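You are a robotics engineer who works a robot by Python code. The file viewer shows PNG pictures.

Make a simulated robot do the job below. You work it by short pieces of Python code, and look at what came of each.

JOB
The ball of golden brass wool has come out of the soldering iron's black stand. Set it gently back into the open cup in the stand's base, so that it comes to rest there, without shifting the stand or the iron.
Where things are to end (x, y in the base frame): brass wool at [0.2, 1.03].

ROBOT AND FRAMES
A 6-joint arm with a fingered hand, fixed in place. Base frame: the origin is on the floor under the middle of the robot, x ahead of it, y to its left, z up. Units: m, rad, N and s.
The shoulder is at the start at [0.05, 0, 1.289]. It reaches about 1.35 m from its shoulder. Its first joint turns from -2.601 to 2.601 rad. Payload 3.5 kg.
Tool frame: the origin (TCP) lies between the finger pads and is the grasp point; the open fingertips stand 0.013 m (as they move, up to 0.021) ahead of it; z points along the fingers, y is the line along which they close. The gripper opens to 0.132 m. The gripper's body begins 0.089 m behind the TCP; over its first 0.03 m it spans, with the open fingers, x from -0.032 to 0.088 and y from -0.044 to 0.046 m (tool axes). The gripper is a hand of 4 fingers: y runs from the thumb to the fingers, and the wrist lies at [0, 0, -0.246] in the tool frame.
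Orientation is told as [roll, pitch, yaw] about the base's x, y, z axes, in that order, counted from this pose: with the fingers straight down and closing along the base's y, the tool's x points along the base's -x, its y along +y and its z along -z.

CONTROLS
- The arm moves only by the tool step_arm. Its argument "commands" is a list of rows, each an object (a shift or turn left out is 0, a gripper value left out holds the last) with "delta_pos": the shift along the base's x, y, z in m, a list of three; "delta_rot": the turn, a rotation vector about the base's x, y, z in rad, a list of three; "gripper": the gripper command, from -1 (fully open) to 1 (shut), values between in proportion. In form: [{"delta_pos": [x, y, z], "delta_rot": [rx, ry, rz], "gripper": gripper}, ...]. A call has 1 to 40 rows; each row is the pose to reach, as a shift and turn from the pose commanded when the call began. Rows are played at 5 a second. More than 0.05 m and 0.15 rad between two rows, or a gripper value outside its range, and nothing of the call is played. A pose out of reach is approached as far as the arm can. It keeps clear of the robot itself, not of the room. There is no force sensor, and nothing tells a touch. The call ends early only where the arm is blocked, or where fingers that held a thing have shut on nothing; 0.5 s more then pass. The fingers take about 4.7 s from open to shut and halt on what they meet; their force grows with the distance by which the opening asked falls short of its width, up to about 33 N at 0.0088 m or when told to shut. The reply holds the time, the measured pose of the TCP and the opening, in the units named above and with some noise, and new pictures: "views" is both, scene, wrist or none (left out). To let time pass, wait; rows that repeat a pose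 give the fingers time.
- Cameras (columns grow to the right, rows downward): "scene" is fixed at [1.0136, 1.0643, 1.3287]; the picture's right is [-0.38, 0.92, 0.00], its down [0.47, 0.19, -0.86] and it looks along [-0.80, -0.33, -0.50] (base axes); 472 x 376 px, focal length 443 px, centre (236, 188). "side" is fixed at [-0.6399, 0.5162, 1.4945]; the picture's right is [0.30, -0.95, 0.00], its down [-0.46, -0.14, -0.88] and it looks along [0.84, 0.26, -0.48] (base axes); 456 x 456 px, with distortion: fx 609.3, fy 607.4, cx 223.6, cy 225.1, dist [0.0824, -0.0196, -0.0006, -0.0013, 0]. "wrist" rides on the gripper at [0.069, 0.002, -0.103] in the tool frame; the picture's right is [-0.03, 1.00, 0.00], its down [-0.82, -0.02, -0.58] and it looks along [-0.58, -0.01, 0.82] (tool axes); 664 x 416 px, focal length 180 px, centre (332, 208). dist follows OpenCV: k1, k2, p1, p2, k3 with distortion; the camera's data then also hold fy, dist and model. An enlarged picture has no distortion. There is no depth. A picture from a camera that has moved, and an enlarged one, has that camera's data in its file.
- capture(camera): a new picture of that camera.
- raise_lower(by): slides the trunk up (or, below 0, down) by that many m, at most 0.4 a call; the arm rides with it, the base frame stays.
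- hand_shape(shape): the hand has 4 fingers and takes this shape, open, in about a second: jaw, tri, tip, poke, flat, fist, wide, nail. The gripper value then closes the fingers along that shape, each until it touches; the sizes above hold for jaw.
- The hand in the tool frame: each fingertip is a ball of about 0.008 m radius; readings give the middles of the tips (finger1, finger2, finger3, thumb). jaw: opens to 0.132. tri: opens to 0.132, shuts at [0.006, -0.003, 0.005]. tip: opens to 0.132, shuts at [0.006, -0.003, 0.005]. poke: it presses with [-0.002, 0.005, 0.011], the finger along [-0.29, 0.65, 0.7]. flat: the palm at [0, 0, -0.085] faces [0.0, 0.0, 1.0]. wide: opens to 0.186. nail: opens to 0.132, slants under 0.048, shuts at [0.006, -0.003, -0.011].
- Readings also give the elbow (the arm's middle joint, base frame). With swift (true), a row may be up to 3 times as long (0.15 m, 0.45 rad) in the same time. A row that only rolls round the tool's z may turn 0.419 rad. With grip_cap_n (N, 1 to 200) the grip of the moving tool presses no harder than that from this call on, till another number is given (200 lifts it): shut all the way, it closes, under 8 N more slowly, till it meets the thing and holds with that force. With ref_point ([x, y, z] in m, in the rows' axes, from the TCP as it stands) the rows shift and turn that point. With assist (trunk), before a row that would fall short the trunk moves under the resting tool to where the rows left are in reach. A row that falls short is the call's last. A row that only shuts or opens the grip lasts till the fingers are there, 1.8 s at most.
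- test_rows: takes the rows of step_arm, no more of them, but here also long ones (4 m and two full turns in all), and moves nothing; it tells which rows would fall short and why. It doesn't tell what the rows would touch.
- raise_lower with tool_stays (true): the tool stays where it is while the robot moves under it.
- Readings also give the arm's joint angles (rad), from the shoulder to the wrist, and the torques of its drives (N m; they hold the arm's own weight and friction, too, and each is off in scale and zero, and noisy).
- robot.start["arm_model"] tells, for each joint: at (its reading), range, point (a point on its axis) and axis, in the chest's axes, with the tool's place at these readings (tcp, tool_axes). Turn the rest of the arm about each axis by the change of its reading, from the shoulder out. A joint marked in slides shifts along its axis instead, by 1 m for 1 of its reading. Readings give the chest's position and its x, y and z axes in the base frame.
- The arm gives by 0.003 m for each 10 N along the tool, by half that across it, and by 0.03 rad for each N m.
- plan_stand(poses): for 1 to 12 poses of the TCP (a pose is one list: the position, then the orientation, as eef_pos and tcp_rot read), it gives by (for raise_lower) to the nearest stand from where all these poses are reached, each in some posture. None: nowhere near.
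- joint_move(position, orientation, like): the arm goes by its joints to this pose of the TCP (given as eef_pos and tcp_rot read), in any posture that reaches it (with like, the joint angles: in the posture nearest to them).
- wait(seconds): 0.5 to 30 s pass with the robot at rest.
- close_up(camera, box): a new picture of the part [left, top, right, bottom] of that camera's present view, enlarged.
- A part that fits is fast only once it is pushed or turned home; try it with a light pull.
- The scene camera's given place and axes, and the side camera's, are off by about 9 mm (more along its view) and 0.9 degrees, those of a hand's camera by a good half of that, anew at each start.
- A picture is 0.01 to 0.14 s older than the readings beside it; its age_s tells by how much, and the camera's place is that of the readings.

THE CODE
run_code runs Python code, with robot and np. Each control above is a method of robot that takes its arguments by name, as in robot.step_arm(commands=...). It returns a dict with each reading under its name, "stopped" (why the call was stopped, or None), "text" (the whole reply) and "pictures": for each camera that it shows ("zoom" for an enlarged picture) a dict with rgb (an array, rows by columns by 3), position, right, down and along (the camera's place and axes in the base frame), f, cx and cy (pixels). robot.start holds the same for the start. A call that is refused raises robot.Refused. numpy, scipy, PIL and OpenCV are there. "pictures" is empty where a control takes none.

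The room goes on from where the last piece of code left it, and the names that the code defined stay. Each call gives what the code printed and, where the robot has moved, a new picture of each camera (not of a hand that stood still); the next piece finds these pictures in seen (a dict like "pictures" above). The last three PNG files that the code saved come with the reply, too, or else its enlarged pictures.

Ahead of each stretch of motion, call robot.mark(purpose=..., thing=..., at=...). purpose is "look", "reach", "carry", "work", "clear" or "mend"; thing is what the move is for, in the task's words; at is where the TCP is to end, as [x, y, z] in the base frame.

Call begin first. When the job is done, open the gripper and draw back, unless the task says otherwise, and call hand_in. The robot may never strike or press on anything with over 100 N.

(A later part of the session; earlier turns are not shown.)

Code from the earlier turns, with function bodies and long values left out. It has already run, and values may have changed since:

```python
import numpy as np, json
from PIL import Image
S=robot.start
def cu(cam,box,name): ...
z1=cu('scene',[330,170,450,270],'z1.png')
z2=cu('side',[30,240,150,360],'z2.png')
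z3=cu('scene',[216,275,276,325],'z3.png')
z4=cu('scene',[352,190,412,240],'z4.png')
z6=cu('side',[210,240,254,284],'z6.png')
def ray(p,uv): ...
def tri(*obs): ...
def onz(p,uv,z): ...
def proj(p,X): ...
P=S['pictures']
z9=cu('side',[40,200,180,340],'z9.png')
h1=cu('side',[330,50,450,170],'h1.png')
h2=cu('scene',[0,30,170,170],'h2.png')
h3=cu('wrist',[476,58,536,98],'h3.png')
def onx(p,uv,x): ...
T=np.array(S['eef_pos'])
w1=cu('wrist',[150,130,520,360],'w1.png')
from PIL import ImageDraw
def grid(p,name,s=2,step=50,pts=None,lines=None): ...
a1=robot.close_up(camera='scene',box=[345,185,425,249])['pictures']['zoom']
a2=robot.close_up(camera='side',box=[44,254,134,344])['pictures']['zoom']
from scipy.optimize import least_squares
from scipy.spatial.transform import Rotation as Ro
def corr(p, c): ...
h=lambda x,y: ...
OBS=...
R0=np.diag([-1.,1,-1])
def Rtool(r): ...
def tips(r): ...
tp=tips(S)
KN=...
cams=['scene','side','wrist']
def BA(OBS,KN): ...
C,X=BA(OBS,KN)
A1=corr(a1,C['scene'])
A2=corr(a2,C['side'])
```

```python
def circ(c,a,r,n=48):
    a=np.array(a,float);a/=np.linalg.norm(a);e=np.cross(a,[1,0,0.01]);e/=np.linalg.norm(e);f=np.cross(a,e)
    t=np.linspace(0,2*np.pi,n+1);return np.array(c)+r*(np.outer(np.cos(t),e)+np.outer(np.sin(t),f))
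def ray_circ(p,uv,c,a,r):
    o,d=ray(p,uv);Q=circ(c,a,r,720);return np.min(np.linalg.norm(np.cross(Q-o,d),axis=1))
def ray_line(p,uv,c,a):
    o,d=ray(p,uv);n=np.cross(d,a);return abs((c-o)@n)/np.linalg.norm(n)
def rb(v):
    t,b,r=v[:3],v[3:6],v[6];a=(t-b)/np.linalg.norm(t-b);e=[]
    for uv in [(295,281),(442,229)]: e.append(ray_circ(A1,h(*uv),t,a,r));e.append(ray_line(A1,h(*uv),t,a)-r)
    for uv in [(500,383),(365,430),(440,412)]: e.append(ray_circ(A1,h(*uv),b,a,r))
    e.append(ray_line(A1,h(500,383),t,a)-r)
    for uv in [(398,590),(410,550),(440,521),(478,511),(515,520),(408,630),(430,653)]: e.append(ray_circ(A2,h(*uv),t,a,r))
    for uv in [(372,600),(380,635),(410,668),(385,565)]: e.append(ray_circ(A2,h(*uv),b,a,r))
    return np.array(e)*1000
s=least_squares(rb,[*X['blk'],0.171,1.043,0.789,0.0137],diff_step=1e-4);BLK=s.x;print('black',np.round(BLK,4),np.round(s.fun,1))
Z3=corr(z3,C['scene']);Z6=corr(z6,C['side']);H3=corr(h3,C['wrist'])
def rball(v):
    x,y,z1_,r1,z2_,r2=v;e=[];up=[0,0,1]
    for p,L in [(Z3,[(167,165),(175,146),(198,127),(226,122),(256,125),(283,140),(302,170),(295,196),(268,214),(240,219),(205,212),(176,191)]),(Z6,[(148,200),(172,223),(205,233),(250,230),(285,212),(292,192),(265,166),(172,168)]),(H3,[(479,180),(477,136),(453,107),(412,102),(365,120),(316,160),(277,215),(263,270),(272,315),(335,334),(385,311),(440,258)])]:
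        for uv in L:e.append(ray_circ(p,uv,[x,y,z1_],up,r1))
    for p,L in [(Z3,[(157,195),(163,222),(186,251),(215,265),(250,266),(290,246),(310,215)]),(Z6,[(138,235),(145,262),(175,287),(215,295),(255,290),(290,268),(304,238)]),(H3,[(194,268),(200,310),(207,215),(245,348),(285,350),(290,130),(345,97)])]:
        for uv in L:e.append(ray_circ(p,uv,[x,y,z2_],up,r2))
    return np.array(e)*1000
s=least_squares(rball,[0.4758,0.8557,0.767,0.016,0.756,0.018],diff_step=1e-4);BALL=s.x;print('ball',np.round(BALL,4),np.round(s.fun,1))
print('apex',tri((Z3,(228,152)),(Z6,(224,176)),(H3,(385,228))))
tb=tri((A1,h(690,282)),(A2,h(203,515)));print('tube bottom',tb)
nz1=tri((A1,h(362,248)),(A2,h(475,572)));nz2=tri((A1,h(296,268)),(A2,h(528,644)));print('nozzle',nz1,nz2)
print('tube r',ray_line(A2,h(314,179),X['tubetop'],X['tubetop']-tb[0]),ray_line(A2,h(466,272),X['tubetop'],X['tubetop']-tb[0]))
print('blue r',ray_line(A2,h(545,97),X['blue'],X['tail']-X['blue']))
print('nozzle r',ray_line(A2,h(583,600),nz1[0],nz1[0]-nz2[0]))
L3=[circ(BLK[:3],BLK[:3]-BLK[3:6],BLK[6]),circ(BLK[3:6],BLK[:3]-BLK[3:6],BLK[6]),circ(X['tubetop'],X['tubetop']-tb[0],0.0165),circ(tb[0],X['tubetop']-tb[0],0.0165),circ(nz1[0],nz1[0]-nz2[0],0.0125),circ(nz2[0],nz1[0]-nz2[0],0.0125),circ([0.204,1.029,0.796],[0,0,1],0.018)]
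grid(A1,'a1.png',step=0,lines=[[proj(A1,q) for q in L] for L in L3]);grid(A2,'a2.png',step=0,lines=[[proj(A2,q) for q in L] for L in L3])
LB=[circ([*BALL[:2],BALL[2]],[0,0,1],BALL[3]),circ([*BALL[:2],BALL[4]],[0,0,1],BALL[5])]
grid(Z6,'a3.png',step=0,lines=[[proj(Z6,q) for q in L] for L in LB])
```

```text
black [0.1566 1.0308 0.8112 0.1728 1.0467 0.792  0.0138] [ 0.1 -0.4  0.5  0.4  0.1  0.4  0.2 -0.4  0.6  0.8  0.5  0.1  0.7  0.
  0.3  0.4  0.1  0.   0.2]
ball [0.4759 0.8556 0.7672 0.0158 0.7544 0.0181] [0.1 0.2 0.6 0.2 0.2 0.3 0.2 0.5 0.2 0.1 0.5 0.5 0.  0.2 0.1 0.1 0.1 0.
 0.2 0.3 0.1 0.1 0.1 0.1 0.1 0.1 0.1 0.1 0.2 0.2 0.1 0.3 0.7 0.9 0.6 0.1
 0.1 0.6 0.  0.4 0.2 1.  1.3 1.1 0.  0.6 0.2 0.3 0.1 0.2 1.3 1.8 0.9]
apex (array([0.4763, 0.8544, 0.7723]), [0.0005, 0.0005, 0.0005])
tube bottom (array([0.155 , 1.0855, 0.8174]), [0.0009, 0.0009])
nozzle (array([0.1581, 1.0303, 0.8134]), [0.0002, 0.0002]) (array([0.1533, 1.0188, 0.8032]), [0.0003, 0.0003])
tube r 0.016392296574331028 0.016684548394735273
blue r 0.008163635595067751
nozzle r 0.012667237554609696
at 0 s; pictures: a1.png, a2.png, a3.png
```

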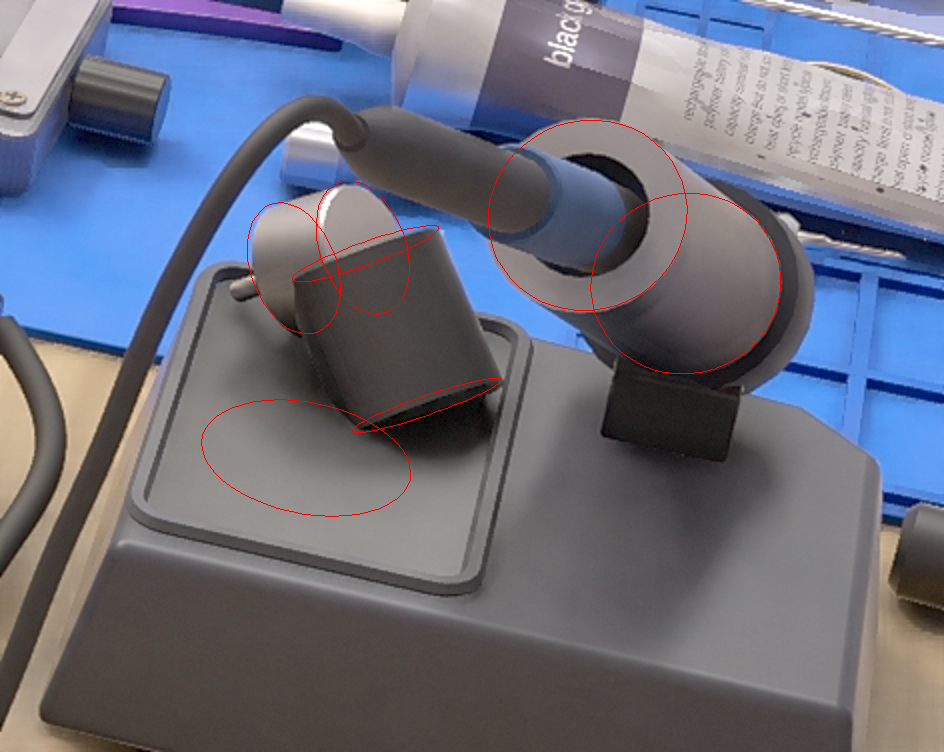

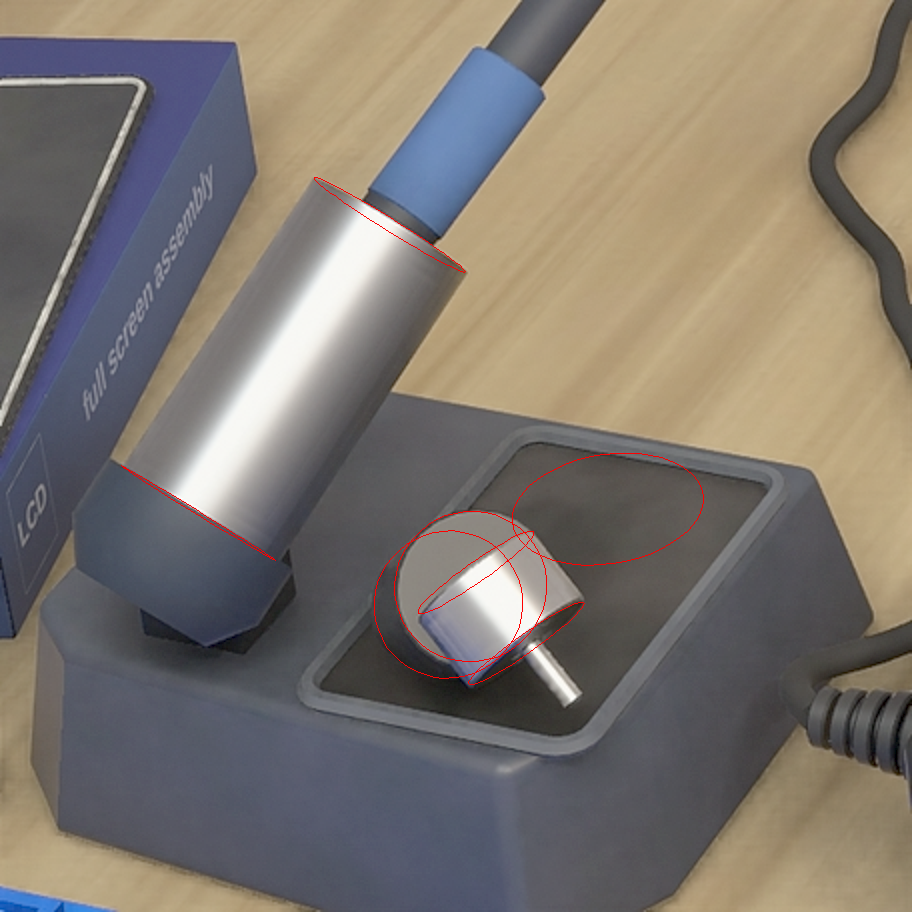

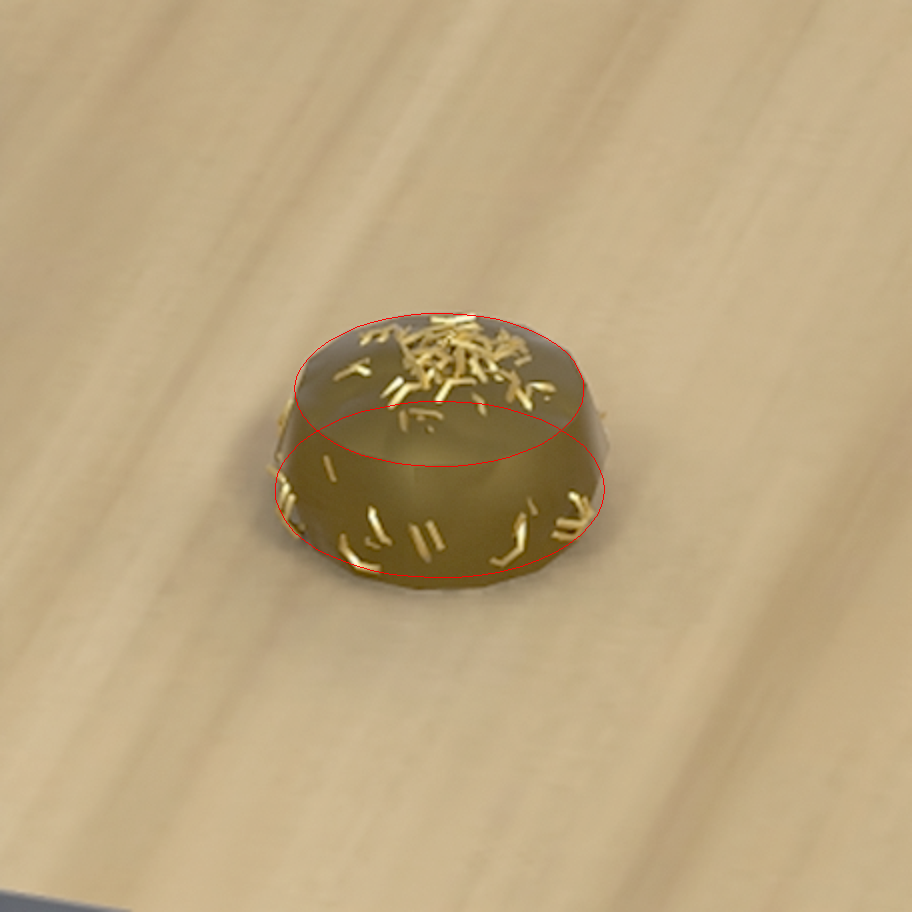

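```python
def sd_cyl(Q,a,b,r):
    a=np.array(a);b=np.array(b);L=np.linalg.norm(b-a);u=(b-a)/L;v=Q-a;t=v@u
    dr=np.linalg.norm(v-np.outer(t,u),axis=1)-r;da=np.abs(t-L/2)-L/2
    return np.minimum(np.maximum(dr,da),0)+np.hypot(np.maximum(dr,0),np.maximum(da,0))
def sd_box(Q,lo,hi):
    lo=np.array(lo);hi=np.array(hi);q=np.abs(Q-(lo+hi)/2)-(hi-lo)/2
    return np.linalg.norm(np.maximum(q,0),axis=1)+np.minimum(q.max(1),0)
def sd_rim(Q):
    c=np.array([0.184,1.0314]);hs=np.array([0.0447,0.0293]);r=0.005
    q=np.abs(Q[:,:2]-c)-(hs-r);d=np.linalg.norm(np.maximum(q,0),axis=1)+np.minimum(q.max(1),0)-r
    d=np.abs(d)-0.0013;dz=Q[:,2]-0.7924
    return np.minimum(np.maximum(d,dz),0)+np.hypot(np.maximum(d,0),np.maximum(dz,0))
LEAD=np.array([X['tail'],[0.316,1.020,0.924],[0.328,1.013,0.909],[0.340,1.004,0.868],[0.344,0.995,0.822],[0.333,0.984,0.785],[0.304,0.965,0.771]])
OB={'tube':lambda Q:sd_cyl(Q,X['tubetop'],tb[0],0.0166),'iron':lambda Q:sd_cyl(Q,X['tubetop'],X['tail'],0.0082),
'black':lambda Q:sd_cyl(Q,BLK[:3],BLK[3:6],0.014),'noz':lambda Q:sd_cyl(Q,nz1[0],nz2[0],0.0125),'rim':sd_rim,
'box':lambda Q:sd_box(Q,[0.11,0.785,0.75],[0.27,0.922,0.85]),
'lead':lambda Q:np.min([sd_cyl(Q,a,b,0.003) for a,b in zip(LEAD[:-1],LEAD[1:])],axis=0)}
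def hand_pts(ty,tz=0.008):
    Q=[];r=[]
    for sx in(1,-1):
        for sy in(1,-1):
            J=np.array([[0.018*sx,0.033*sy,-0.090],[0.018*sx,(0.033+(ty-0.033)*0.5+0.008)*sy,-0.042],[0.018*sx,(ty+0.004)*sy,tz-0.02],[0.018*sx,ty*sy,tz]])
            for a,b,r1,r2 in zip(J[:-1],J[1:],[0.012,0.0105,0.009],[0.0115,0.0095,0.008]):
                for t in np.linspace(0,1,10):Q.append(a+(b-a)*t);r.append(r1+(r2-r1)*t)
    for x in np.linspace(-0.035,0.035,8):
        for y in np.linspace(-0.046,0.046,10):
            for z in(-0.088,-0.11,-0.138):Q.append([x,y,z]);r.append(0)
    for c in([0.05,0,-0.11],[0.075,0.002,-0.112],[0.083,0.002,-0.122],[-0.04,0,-0.10],[-0.04,0,-0.12]):Q.append(c);r.append(0.017)
    for z in np.linspace(-0.15,-0.25,5):Q.append([0,0,z]);r.append(0.045)
    return np.array(Q),np.array(r)
def Rof(yaw,tilt):
    return (Ro.from_euler('z',yaw,degrees=True)*Ro.from_euler('y',-tilt,degrees=True)).as_matrix()@R0
def ballpts(c):
    return np.vstack([circ([c[0],c[1],c[2]+z],[0,0,1],r,24) for z,r in[(0,0.016),(0.003,0.017),(0.008,0.0187),(0.012,0.0175),(0.016,0.016)]])
def clear(T,R,ty,ball=None,tz=0.008):
    Q,r=hand_pts(ty,tz);W=T+Q@R.T
    o={k:round(float(np.min(f(W)-r))*1000,1) for k,f in OB.items()}
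    if ball is not None:
        B=ballpts(ball)
        for k in('black','rim','box','lead'):o['b_'+k]=round(float(OB[k](B).min())*1000,1)
    return o
print(Rof(75,17))
for c in([0.204,1.027],[0.205,1.026]):
  for yaw in(60,67,75,82,90,100):
    for tilt in(15,18,21):
        R=Rof(yaw,tilt);mid=np.array([*c,0.790+0.009+0.018*np.sin(np.radians(tilt))]);T=mid-R[:,2]*0.008
        print(c,yaw,tilt,clear(T,R,0.023,[*c,0.790]))
```

```text
[[-2.47509884e-01 -9.65925826e-01  7.56713654e-02]
 [-9.23719462e-01  2.58819045e-01  2.82409380e-01]
 [-2.92371705e-01 -2.77555756e-17 -9.56304756e-01]]
[0.204, 1.027] 60 15 {'tube': -3.2, 'iron': 13.3, 'black': -5.7, 'noz': -6.6, 'rim': -1.4, 'box': 35.8, 'lead': 44.6, 'b_black': 5.1, 'b_rim': 6.4, 'b_box': 86.3, 'b_lead': 99.7}
[0.204, 1.027] 60 18 {'tube': -1.7, 'iron': 14.6, 'black': -5.6, 'noz': -6.6, 'rim': -1.4, 'box': 30.1, 'lead': 48.7, 'b_black': 5.1, 'b_rim': 6.4, 'b_box': 86.3, 'b_lead': 99.7}
[0.204, 1.027] 60 21 {'tube': -0.3, 'iron': 15.8, 'black': -5.6, 'noz': -6.6, 'rim': -1.4, 'box': 24.4, 'lead': 53.0, 'b_black': 5.1, 'b_rim': 6.4, 'b_box': 86.3, 'b_lead': 99.7}
[0.204, 1.027] 67 15 {'tube': 0.2, 'iron': 16.9, 'black': -2.5, 'noz': -3.3, 'rim': -1.4, 'box': 34.2, 'lead': 41.4, 'b_black': 5.1, 'b_rim': 6.4, 'b_box': 86.3, 'b_lead': 99.7}
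[0.204, 1.027] 67 18 {'tube': 1.6, 'iron': 18.1, 'black': -2.3, 'noz': -3.2, 'rim': -1.4, 'box': 28.9, 'lead': 44.7, 'b_black': 5.1, 'b_rim': 6.4, 'b_box': 86.3, 'b_lead': 99.7}
[0.204, 1.027] 67 21 {'tube': 2.8, 'iron': 19.1, 'black': -2.2, 'noz': -3.2, 'rim': -1.4, 'box': 23.6, 'lead': 48.4, 'b_black': 5.1, 'b_rim': 6.4, 'b_box': 86.3, 'b_lead': 99.7}
[0.204, 1.027] 75 15 {'tube': 4.1, 'iron': 13.7, 'black': -0.7, 'noz': 0.3, 'rim': -1.3, 'box': 33.5, 'lead': 39.3, 'b_black': 5.1, 'b_rim': 6.4, 'b_box': 86.3, 'b_lead': 99.7}
[0.204, 1.027] 75 18 {'tube': 5.3, 'iron': 16.9, 'black': 0.5, 'noz': 0.4, 'rim': -1.3, 'box': 28.5, 'lead': 41.4, 'b_black': 5.1, 'b_rim': 6.4, 'b_box': 86.3, 'b_lead': 99.7}
[0.204, 1.027] 75 21 {'tube': 6.2, 'iron': 19.9, 'black': 1.7, 'noz': 0.5, 'rim': -1.2, 'box': 23.6, 'lead': 44.0, 'b_black': 5.1, 'b_rim': 6.4, 'b_box': 86.3, 'b_lead': 99.7}
[0.204, 1.027] 82 15 {'tube': 7.5, 'iron': 9.6, 'black': -2.9, 'noz': 3.7, 'rim': -0.8, 'box': 33.2, 'lead': 39.1, 'b_black': 5.1, 'b_rim': 6.4, 'b_box': 86.3, 'b_lead': 99.7}
[0.204, 1.027] 82 18 {'tube': 8.5, 'iron': 12.8, 'black': -1.6, 'noz': 3.8, 'rim': -0.8, 'box': 28.5, 'lead': 39.7, 'b_black': 5.1, 'b_rim': 6.4, 'b_box': 86.3, 'b_lead': 99.7}
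[0.204, 1.027] 82 21 {'tube': 9.3, 'iron': 15.9, 'black': -0.5, 'noz': 3.8, 'rim': -0.8, 'box': 23.6, 'lead': 41.2, 'b_black': 5.1, 'b_rim': 6.4, 'b_box': 86.3, 'b_lead': 99.7}
[0.204, 1.027] 90 15 {'tube': 11.4, 'iron': 4.9, 'black': -5.1, 'noz': 7.7, 'rim': -1.4, 'box': 33.2, 'lead': 40.5, 'b_black': 5.1, 'b_rim': 6.4, 'b_box': 86.3, 'b_lead': 99.7}
[0.204, 1.027] 90 18 {'tube': 12.2, 'iron': 8.1, 'black': -3.9, 'noz': 7.7, 'rim': -1.4, 'box': 28.5, 'lead': 39.6, 'b_black': 5.1, 'b_rim': 6.4, 'b_box': 86.3, 'b_lead': 99.7}
[0.204, 1.027] 90 21 {'tube': 13.1, 'iron': 11.3, 'black': -2.7, 'noz': 7.8, 'rim': -1.4, 'box': 23.6, 'lead': 39.5, 'b_black': 5.1, 'b_rim': 6.4, 'b_box': 86.3, 'b_lead': 99.7}
[0.204, 1.027] 100 15 {'tube': 16.3, 'iron': -0.7, 'black': -7.2, 'noz': 4.5, 'rim': -1.4, 'box': 33.2, 'lead': 38.7, 'b_black': 5.1, 'b_rim': 6.4, 'b_box': 86.3, 'b_lead': 99.7}
[0.204, 1.027] 100 18 {'tube': 17.1, 'iron': 2.4, 'black': -6.0, 'noz': 4.9, 'rim': -1.4, 'box': 28.5, 'lead': 39.2, 'b_black': 5.1, 'b_rim': 6.4, 'b_box': 86.3, 'b_lead': 99.7}
[0.204, 1.027] 100 21 {'tube': 17.9, 'iron': 5.4, 'black': -4.9, 'noz': 5.3, 'rim': -1.4, 'box': 23.6, 'lead': 39.2, 'b_black': 5.1, 'b_rim': 6.4, 'b_box': 86.3, 'b_lead': 99.7}
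[0.205, 1.026] 60 15 {'tube': -2.5, 'iron': 12.9, 'black': -4.3, 'noz': -5.3, 'rim': -1.3, 'box': 35.5, 'lead': 44.1, 'b_black': 6.5, 'b_rim': 5.4, 'b_box': 85.3, 'b_lead': 98.4}
[0.205, 1.026] 60 18 {'tube': -0.9, 'iron': 14.3, 'black': -4.3, 'noz': -5.2, 'rim': -1.3, 'box': 29.8, 'lead': 48.2, 'b_black': 6.5, 'b_rim': 5.4, 'b_box': 85.3, 'b_lead': 98.4}
[0.205, 1.026] 60 21 {'tube': 0.5, 'iron': 15.6, 'black': -4.2, 'noz': -5.3, 'rim': -1.3, 'box': 24.2, 'lead': 52.7, 'b_black': 6.5, 'b_rim': 5.4, 'b_box': 85.3, 'b_lead': 98.4}
[0.205, 1.026] 67 15 {'tube': 0.9, 'iron': 16.6, 'black': -1.1, 'noz': -2.0, 'rim': -1.4, 'box': 34.1, 'lead': 40.8, 'b_black': 6.5, 'b_rim': 5.4, 'b_box': 85.3, 'b_lead': 98.4}
[0.205, 1.026] 67 18 {'tube': 2.3, 'iron': 17.8, 'black': -0.9, 'noz': -1.9, 'rim': -1.4, 'box': 28.8, 'lead': 44.2, 'b_black': 6.5, 'b_rim': 5.4, 'b_box': 85.3, 'b_lead': 98.4}
[0.205, 1.026] 67 21 {'tube': 3.6, 'iron': 18.9, 'black': -0.8, 'noz': -1.9, 'rim': -1.4, 'box': 23.6, 'lead': 48.0, 'b_black': 6.5, 'b_rim': 5.4, 'b_box': 85.3, 'b_lead': 98.4}
[0.205, 1.026] 75 15 {'tube': 4.8, 'iron': 14.4, 'black': -0.1, 'noz': 1.7, 'rim': -1.4, 'box': 33.4, 'lead': 38.5, 'b_black': 6.5, 'b_rim': 5.4, 'b_box': 85.3, 'b_lead': 98.4}
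[0.205, 1.026] 75 18 {'tube': 6.0, 'iron': 17.6, 'black': 1.0, 'noz': 1.8, 'rim': -1.4, 'box': 28.5, 'lead': 40.6, 'b_black': 6.5, 'b_rim': 5.4, 'b_box': 85.3, 'b_lead': 98.4}
[0.205, 1.026] 75 21 {'tube': 7.1, 'iron': 20.6, 'black': 2.2, 'noz': 1.8, 'rim': -1.4, 'box': 23.6, 'lead': 43.4, 'b_black': 6.5, 'b_rim': 5.4, 'b_box': 85.3, 'b_lead': 98.4}
[0.205, 1.026] 82 15 {'tube': 8.3, 'iron': 10.3, 'black': -2.3, 'noz': 5.0, 'rim': -1.2, 'box': 33.2, 'lead': 38.1, 'b_black': 6.5, 'b_rim': 5.4, 'b_box': 85.3, 'b_lead': 98.4}
[0.205, 1.026] 82 18 {'tube': 9.3, 'iron': 13.5, 'black': -1.1, 'noz': 5.1, 'rim': -1.2, 'box': 28.5, 'lead': 38.9, 'b_black': 6.5, 'b_rim': 5.4, 'b_box': 85.3, 'b_lead': 98.4}
[0.205, 1.026] 82 21 {'tube': 10.1, 'iron': 16.6, 'black': 0.1, 'noz': 5.2, 'rim': -1.2, 'box': 23.6, 'lead': 40.5, 'b_black': 6.5, 'b_rim': 5.4, 'b_box': 85.3, 'b_lead': 98.4}
[0.205, 1.026] 90 15 {'tube': 12.2, 'iron': 5.6, 'black': -4.4, 'noz': 9.0, 'rim': -1.4, 'box': 33.2, 'lead': 39.4, 'b_black': 6.5, 'b_rim': 5.4, 'b_box': 85.3, 'b_lead': 98.4}
[0.205, 1.026] 90 18 {'tube': 13.0, 'iron': 8.9, 'black': -3.2, 'noz': 9.1, 'rim': -1.4, 'box': 28.5, 'lead': 38.6, 'b_black': 6.5, 'b_rim': 5.4, 'b_box': 85.3, 'b_lead': 98.4}
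[0.205, 1.026] 90 21 {'tube': 13.8, 'iron': 12.0, 'black': -2.1, 'noz': 9.1, 'rim': -1.4, 'box': 23.6, 'lead': 38.7, 'b_black': 6.5, 'b_rim': 5.4, 'b_box': 85.3, 'b_lead': 98.4}
[0.205, 1.026] 100 15 {'tube': 17.1, 'iron': -0.0, 'black': -6.4, 'noz': 4.5, 'rim': -1.4, 'box': 33.2, 'lead': 38.0, 'b_black': 6.5, 'b_rim': 5.4, 'b_box': 85.3, 'b_lead': 98.4}
[0.205, 1.026] 100 18 {'tube': 17.8, 'iron': 3.2, 'black': -5.2, 'noz': 5.0, 'rim': -1.4, 'box': 28.5, 'lead': 38.4, 'b_black': 6.5, 'b_rim': 5.4, 'b_box': 85.3, 'b_lead': 98.4}
[0.205, 1.026] 100 21 {'tube': 18.7, 'iron': 6.2, 'black': -4.1, 'noz': 5.4, 'rim': -1.4, 'box': 23.6, 'lead': 38.3, 'b_black': 6.5, 'b_rim': 5.4, 'b_box': 85.3, 'b_lead': 98.4}
at 0 s; pictures: none, as the robot has not moved
```

```python
YAW,TILT=80,16
RG=Rof(YAW,TILT);nvec=np.array([np.cos(np.radians(YAW)),np.sin(np.radians(YAW)),0])
DESK=0.751
bc=np.array([BALL[0],BALL[1],DESK])
mid=bc-0.002*nvec+[0,0,0.0095+0.018*np.sin(np.radians(TILT))]
TG=mid-RG[:,2]*0.008
PRE=TG-RG[:,2]*0.02+[0,0,0.025]
print(TG,PRE)
def g_of(op): return float(np.clip(1-2*op/0.132,-1,1))
def bez(Pts,t):
    Pts=[np.array(p,float) for p in Pts]
    while len(Pts)>1:Pts=[a+(b-a)*t for a,b in zip(Pts[:-1],Pts[1:])]
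    return Pts[0]
def ease(n,a=0.25):
    t=(np.arange(n)+.5)/n;v=np.minimum(1,np.minimum(t,1-t)/a);return np.cumsum(v)/v.sum()
def path(Pts,Ra,Rb,n,g=None,rot_end=1.0):
    tt=np.linspace(0,1,400);B=np.array([bez(Pts,t) for t in tt]);s=np.r_[0,np.cumsum(np.linalg.norm(np.diff(B,axis=0),axis=1))];s/=s[-1]
    rv=Ro.from_matrix(Rb@Ra.T).as_rotvec();rows=[]
    for i,e in enumerate(ease(n)):
        p=bez(Pts,np.interp(e,s,tt));row={'delta_pos':[float(v) for v in p-Pts[0]],'delta_rot':[float(v) for v in rv*min(1,e/rot_end)]}
        if g is not None: row['gripper']=float(g[0]+(g[1]-g[0])*min(1,(i+1)/(n-1)))
        rows.append(row)
    return rows
T0=np.array([0.5441,0.5485,1.0425])
rows=path([T0,PRE+[0,-0.03,0.14],PRE],R0,RG,17,g=(-1,g_of(0.048)))
print(robot.test_rows(commands=rows)['text'])
def rpy(R): return [float(v) for v in Ro.from_matrix(R@R0.T).as_euler('xyz')]
print(robot.plan_stand(poses=[[*map(float,TG),*rpy(RG)],[0.205,1.023,0.812,*rpy(RG)]])['text'])
print(robot.plan_stand(poses=[[*map(float,TG),*rpy(RG)]])['text'])
```

```text
[0.47512389 0.85150811 0.77315157] [0.47416661 0.84607911 0.8173768 ]
would fall short: row 2, 3, 4, 5, 6, 7, 8, 9, 10, 11, 12, 13, 14, 15, 16, 17 (row 2: the arm can't take that pose from this posture; short by 0.01 m and 0.035 rad; no clear posture reaches the last pose from here; with assist the robot looks for a place from which the rows are in reach)
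fingertips at the last pose, as now bent (base frame): [[0.399, 0.843, 0.808], [0.405, 0.877, 0.818], [0.55, 0.852, 0.818], [0.544, 0.818, 0.808]]
by: None
by: None
at 0 s; pictures: scene, wrist, side
```

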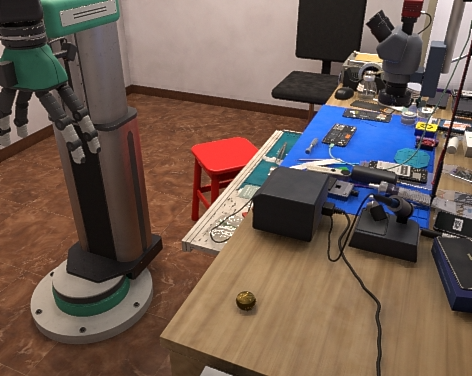

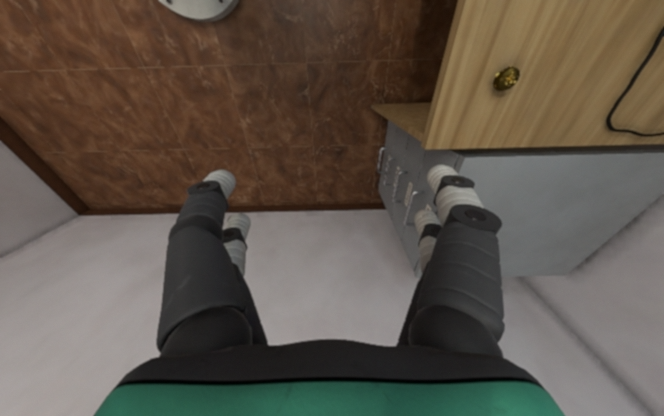

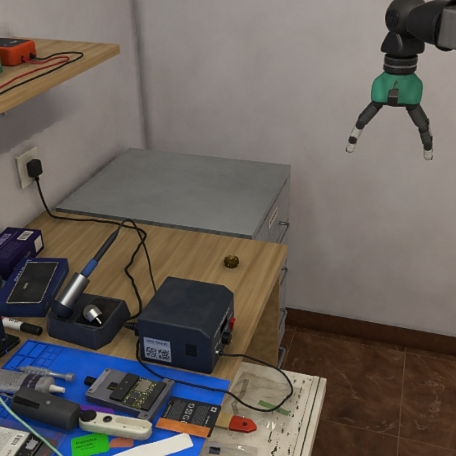

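```python
def t1(dp,dr):
    r=robot.test_rows(commands=[{'delta_pos':[float(v) for v in dp],'delta_rot':[float(v) for v in dr]}]);print(np.round(dp,3),np.round(dr,3),r['text'].split('\n')[0])
t1([0,0,-0.03],[0,0,0]);t1([0,0,-0.1],[0,0,0]);t1([0,0,-0.25],[0,0,0])
t1([-0.07,0.3,0],[0,0,0]);t1([-0.07,0.3,0],[0,0,1.4]);t1([-0.07,0.3,-0.25],[0,0,1.4])
t1([0,0,0],[0.28,0,0]);t1([0,0,0],[-0.28,0,0]);t1([0,0,0],[0,0.28,0]);t1([0,0,0],[0,-0.28,0])
t1([0,0,0],np.array([0.743,-0.669,0])*0.28);t1([0,0,0],np.array([0.743,-0.669,0])*-0.28);t1([0,0,0],np.array([0.669,0.743,0])*0.28)
print(rpy(RG))
for yaw,tilt in[(0,0),(80,0),(63,16),(80,5),(80,16)]:
    print(yaw,tilt,robot.plan_stand(poses=[[*map(float,TG),*rpy(Rof(yaw,tilt))]])['text'])
```

```text
[ 0.    0.   -0.03] [0 0 0] would fall short: row 1 (row 1: the arm can't take that pose from this posture; short by 0.03 m and 0.0 rad; no clear posture reaches the last pose from here; with assist the robot looks for a place from which the rows are in reach)
[ 0.   0.  -0.1] [0 0 0] would fall short: row 1 (row 1: the arm can't take that pose from this posture; short by 0.099 m and 0.0 rad; the last pose is in reach with the trunk moved by -0.1 m; with assist the robot looks for a place from which the rows are in reach)
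[ 0.    0.   -0.25] [0 0 0] would fall short: row 1 (row 1: the arm can't take that pose from this posture; short by 0.249 m and 0.0 rad; the last pose is in reach with the trunk moved by -0.25 m; with assist the robot looks for a place from which the rows are in reach)
[-0.07  0.3   0.  ] [0 0 0] every row is in reach
[-0.07  0.3   0.  ] [0.  0.  1.4] every row is in reach
[-0.07  0.3  -0.25] [0.  0.  1.4] would fall short: row 1 (row 1: the arm can't take that pose from this posture; short by 0.396 m and 1.396 rad; the last pose is in reach with the trunk moved by -0.25 m; with assist the robot looks for a place from which the rows are in reach)
[0 0 0] [0.28 0.   0.  ] would fall short: row 1 (row 1: the arm can't take that pose from this posture; short by 0.002 m and 0.14 rad; no clear posture reaches the last pose from here; it does with the tool turned by [-0.262, 0.0, 0.0] rad about the base axes; with assist the robot looks for a place from which the rows are in reach)
[0 0 0] [-0.28  0.    0.  ] would fall short: row 1 (row 1: the arm can't take that pose from this posture; short by 0.002 m and 0.14 rad; no clear posture reaches the last pose from here; it does with the tool turned by [0.262, 0.0, 0.0] rad about the base axes; with assist the robot looks for a place from which the rows are in reach)
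[0 0 0] [0.   0.28 0.  ] would fall short: row 1 (row 1: the arm can't take that pose from this posture; short by 0.002 m and 0.14 rad; no clear posture reaches the last pose from here; it does with the tool turned by [0.0, -0.262, 0.0] rad about the base axes; with assist the robot looks for a place from which the rows are in reach)
[0 0 0] [ 0.   -0.28  0.  ] would fall short: row 1 (row 1: the arm can't take that pose from this posture; short by 0.002 m and 0.14 rad; no clear posture reaches the last pose from here; it does with the tool turned by [0.0, 0.262, 0.0] rad about the base axes; with assist the robot looks for a place from which the rows are in reach)
[0 0 0] [ 0.208 -0.187  0.   ] would fall short: row 1 (row 1: the arm can't take that pose from this posture; short by 0.002 m and 0.14 rad; no clear posture reaches the last pose from here; it does with the tool turned by [-0.192, 0.192, 0.0] rad about the base axes; with assist the robot looks for a place from which the rows are in reach)
[0 0 0] [-0.208  0.187 -0.   ] would fall short: row 1 (row 1: the arm can't take that pose from this posture; short by 0.002 m and 0.14 rad; no clear posture reaches the last pose from here; it does with the tool turned by [0.192, -0.192, 0.0] rad about the base axes; with assist the robot looks for a place from which the rows are in reach)
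[0 0 0] [0.187 0.208 0.   ] would fall short: row 1 (row 1: the arm can't take that pose from this posture; short by 0.002 m and 0.14 rad; no clear posture reaches the last pose from here; it does with the tool turned by [-0.192, -0.192, 0.0] rad about the base axes; with assist the robot looks for a place from which the rows are in reach)
[-2.220446049250313e-16, -0.27925268031909267, 1.3962634015954636]
0 0 by: None
80 0 by: None
63 16 by: None
80 5 by: None
80 16 by: None
at 0 s; pictures: scene, wrist, side
```

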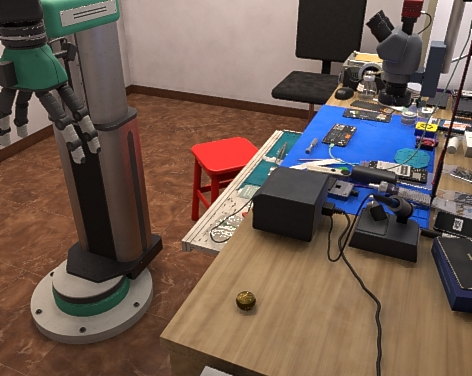

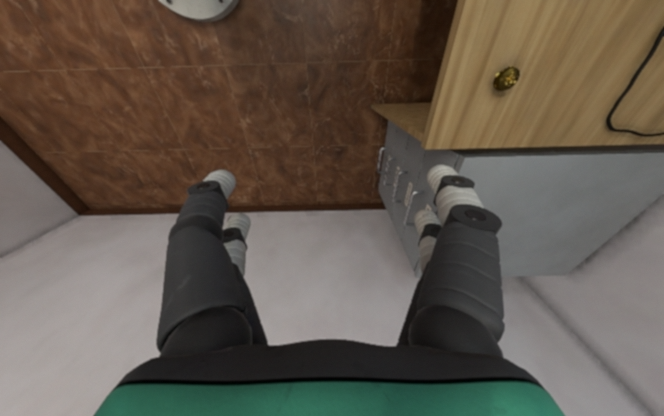

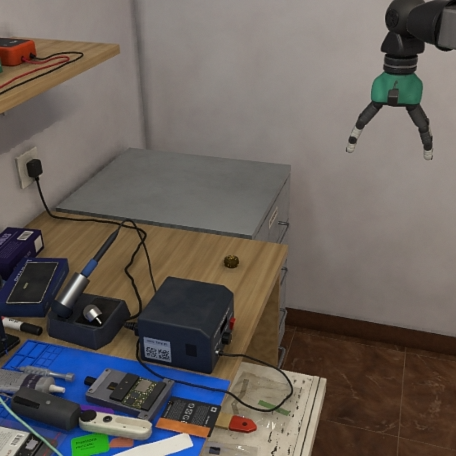

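```python
LW=0.2463
def flat(Pts,Ra,Rb,n,g=None):
    rows=path([[p[0],p[1],0] for p in Pts],Ra,Rb,n,g)
    for r in rows:
        R=Ro.from_rotvec(r['delta_rot']).as_matrix()@Ra
        r['delta_pos'][2]=float(LW*(R[2,2]-Ra[2,2]))
    return rows
rows=flat([T0,TG],R0,RG,16,g=(-1,g_of(0.048)))
t=robot.test_rows(commands=rows)['text'];print(t)
if t.startswith('every row'):
    robot.mark(purpose='reach',thing='brass wool',at=[float(v) for v in TG])
    r1=robot.step_arm(commands=rows);print(r1['text']);print(np.round(tips(r1),4))
```

```text
every row is in reach
fingertips at the last pose, as now bent (base frame): [[0.399, 0.849, 1.043], [0.405, 0.883, 1.053], [0.551, 0.857, 1.053], [0.545, 0.823, 1.043]]
time: 3.7
eef_pos: [0.4763, 0.8526, 1.0522]
tcp_rot: [0.002, -0.278, 1.395]
opening: 0.0422
shape: jaw
fingertips: [[0.0183, 0.0267, 0.0047], [-0.0174, 0.0266, 0.0049], [-0.0182, -0.0271, 0.0056], [0.0182, -0.0288, 0.0039]]
joint angles: [-1.086, 0.0, 0.202, 0.206, 0.086, -1.306, -1.89]
joint torques: [0.07, 0.02, -0.24, -0.39, 0.14, 0.34, 0.05]
elbow: [0.4166, 0.6975, 1.2889]
joints allow a turn about the tool's z of: [4.887, -1.047]
trunk travel left (down, up): [-0.954, 0.016]
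chest position: [0.0008, -0.0002, 1.2887]
chest axes: [[1.0, 0.0, 0.0], [0.0, 1.0, -0.0001], [0.0, 0.0001, 1.0]]
[[0.4471 0.8412 1.0427]
 [0.4533 0.875  1.0523]
 [0.5063 0.8666 1.0518]
 [0.5018 0.8314 1.0434]]
at 4 s; pictures: scene, wrist, side
```

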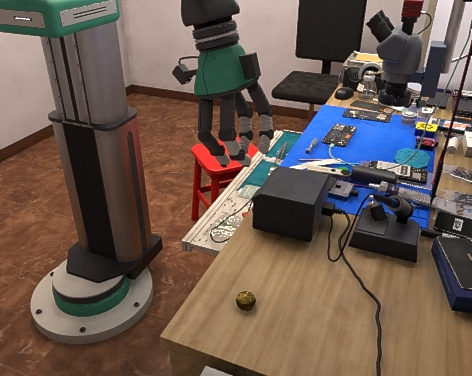

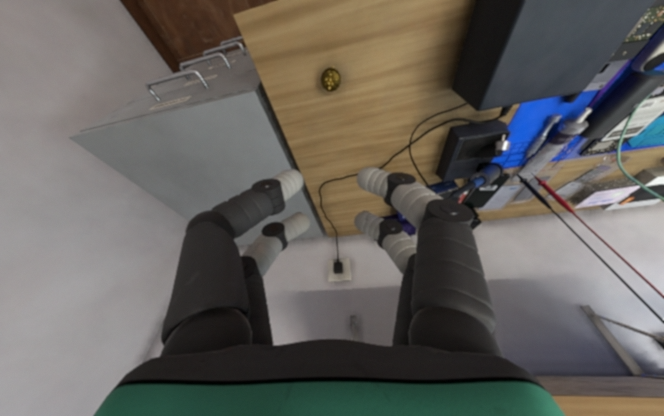

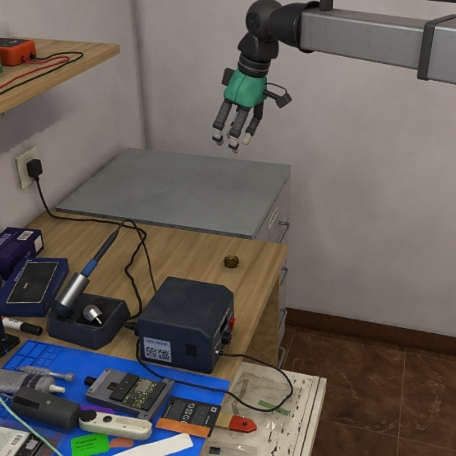

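```python
def cz(cam,box): return robot.close_up(camera=cam,box=box)['pictures']['zoom']
b1=cz('scene',[170,85,285,177]);b2=cz('side',[200,62,296,158]);b3=cz('wrist',[160,140,510,360])
grid(b1,'b1.png');grid(b2,'b2.png');grid(b3,'b3.png')
tp1=tips(r1)
for n,p,c in[('b1',b1,'scene'),('b2',b2,'side'),('b3',b3,'wrist')]:
    q=corr(p,C[c]);pp=[proj(q,x) for x in tp1];print(n,np.round(np.array(pp)*2));grid(p,n+'.png',pts=pp)
```

```text
b1 [[619. 514.]
 [782. 509.]
 [630. 628.]
 [451. 625.]]
b2 [[317. 832.]
 [172. 762.]
 [283. 684.]
 [433. 743.]]
b3 [[801. 142.]
 [783. 297.]
 [529. 302.]
 [492. 151.]]
at 4 s; pictures: b1.png, b2.png, b3.png
```

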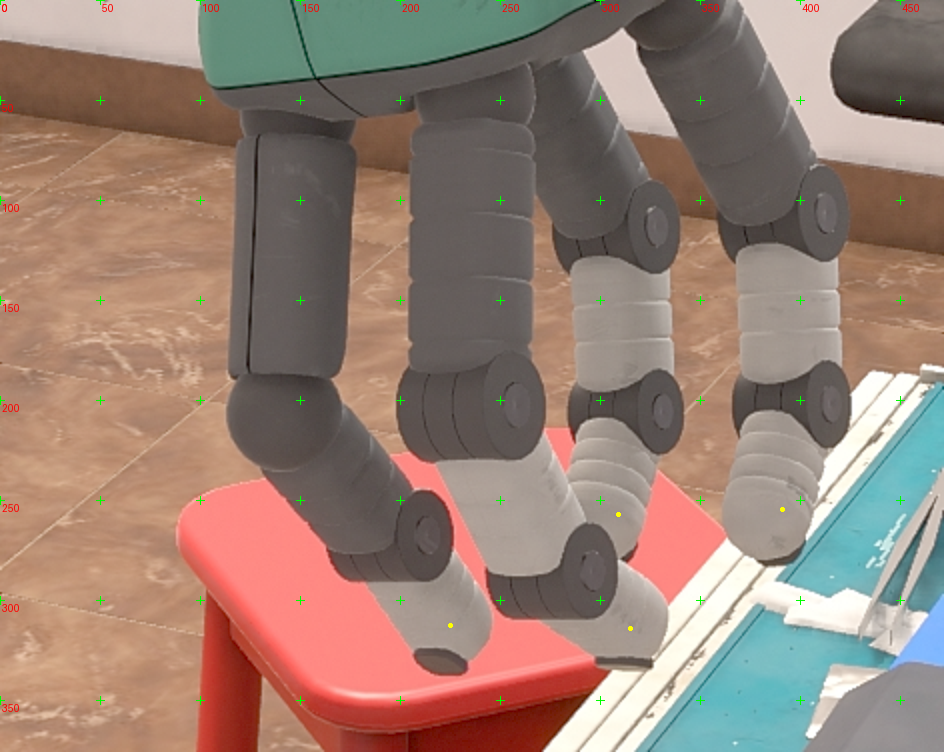

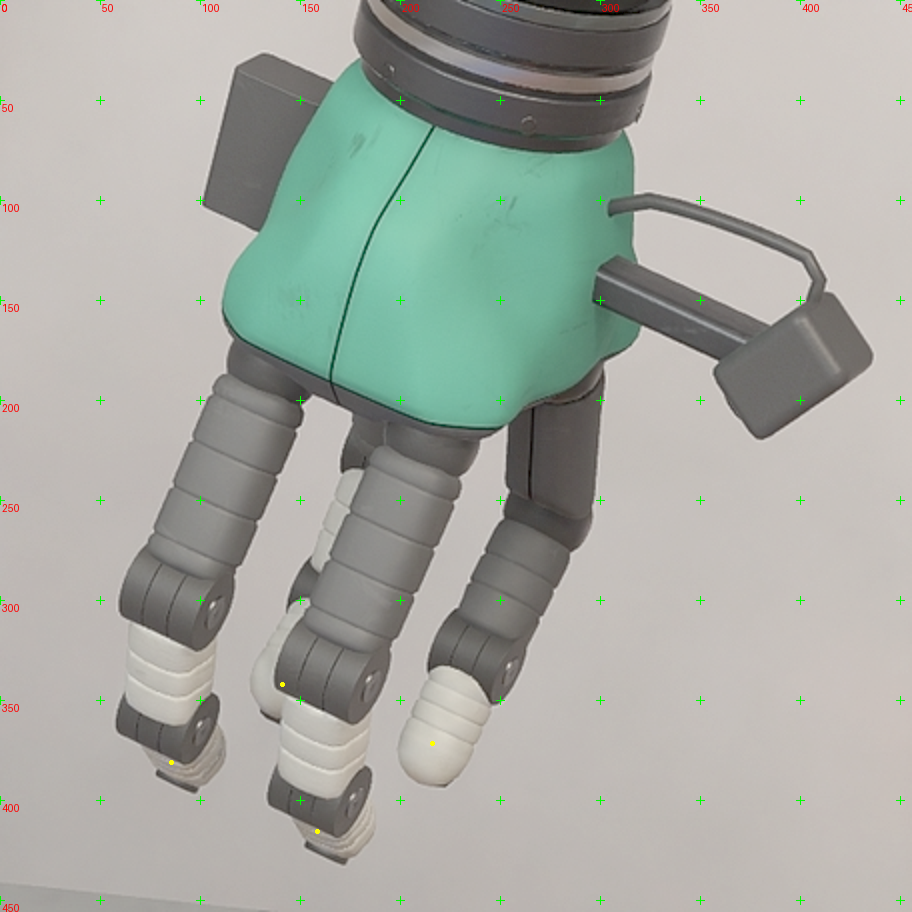

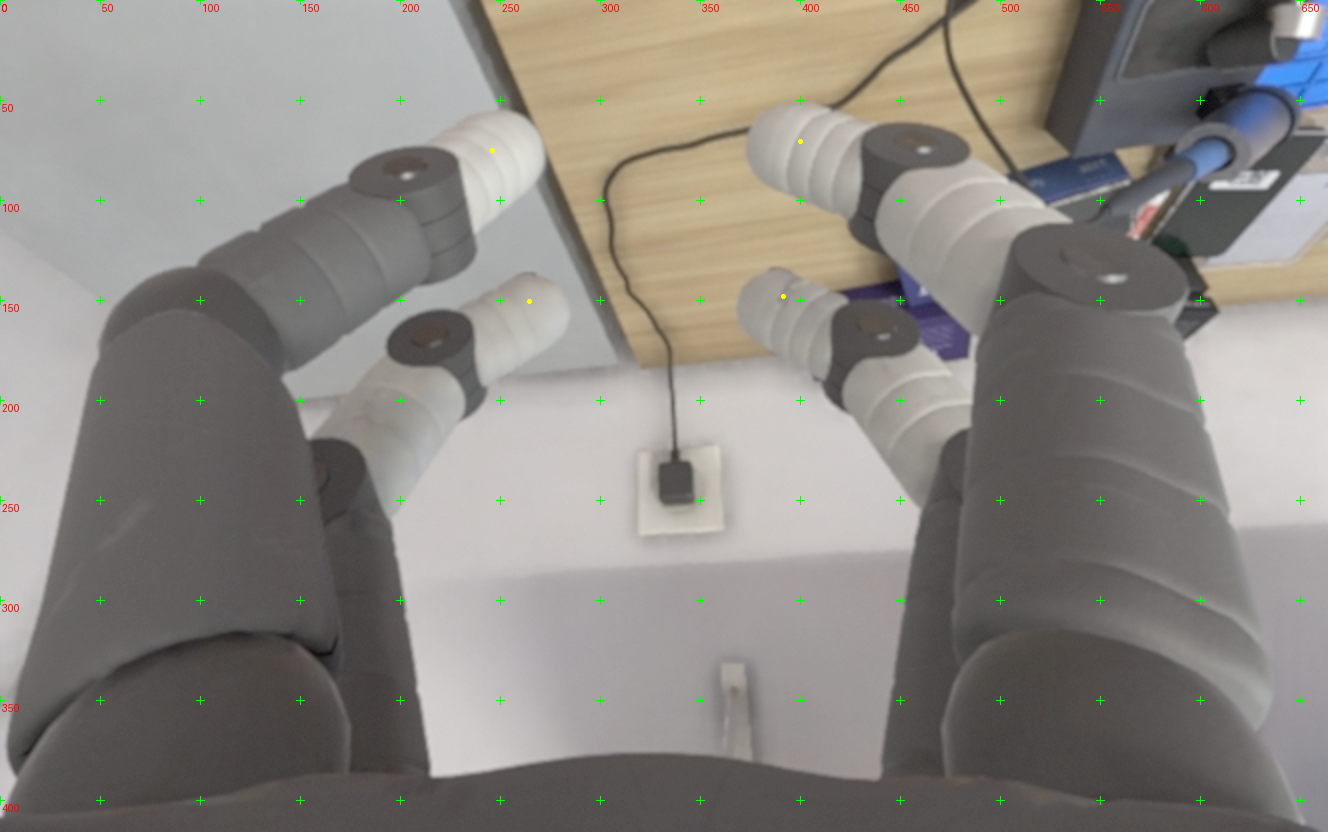

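```python
B1,B2,B3=corr(b1,C['scene']),corr(b2,C['side']),corr(b3,C['wrist'])
T1=np.array(r1['eef_pos']);R1=Rtool(r1['tcp_rot'])
tl=lambda x:np.round(R1.T@(x-T1),4)
for n,ob in dict(f1dip=[(B3,h(916,143)),(B2,h(356,803))],f1pip=[(B3,h(1098,262)),(B2,h(372,686))],thdip=[(B3,h(405,168)),(B2,h(510,669))],f2dip=[(B3,h(877,325)),(B2,h(203,729))]).items():
    x,e=tri(*ob);print(n,tl(x),e)
def ontx(p,uv,x):
    o,d=ray(p,uv);o=R1.T@(o-T1);d=R1.T@d;return np.round(o+d*(x-o[0])/d[0],4)
print(ontx(B3,h(916,143),0.027),ontx(B3,h(1098,262),0.029),ontx(B3,h(405,168),0.027),ontx(B3,h(877,325),-0.009),ontx(B3,h(430,334),-0.009))
c1=cz('wrist',[300,60,360,100]);c2=cz('wrist',[425,110,555,195])
C1,C2=corr(c1,C['wrist']),corr(c2,C['wrist'])
grid(C1,'c1.png',lines=[[proj(C1,q) for q in L] for L in LB],pts=[proj(C1,[0.4763,0.8544,0.7723])])
grid(C2,'c2.png',lines=[[proj(C2,q) for q in L] for L in L3],pts=[proj(C2,X[k]) for k in X])
```

```text
f1dip [ 0.028   0.0398 -0.0132] [0.0015, 0.0015]
f1pip [ 0.0283  0.0501 -0.0448] [0.0014, 0.0014]
thdip [ 0.0268 -0.0366 -0.0166] [0.001, 0.001]
f2dip [-0.0081  0.0399 -0.0135] [0.001, 0.001]
[ 0.027   0.0396 -0.0145] [ 0.029   0.0482 -0.048 ] [ 0.027  -0.0356 -0.0192] [-0.009   0.0398 -0.0141] [-0.009  -0.0409 -0.0146]
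at 4 s; pictures: c1.png, c2.png
```

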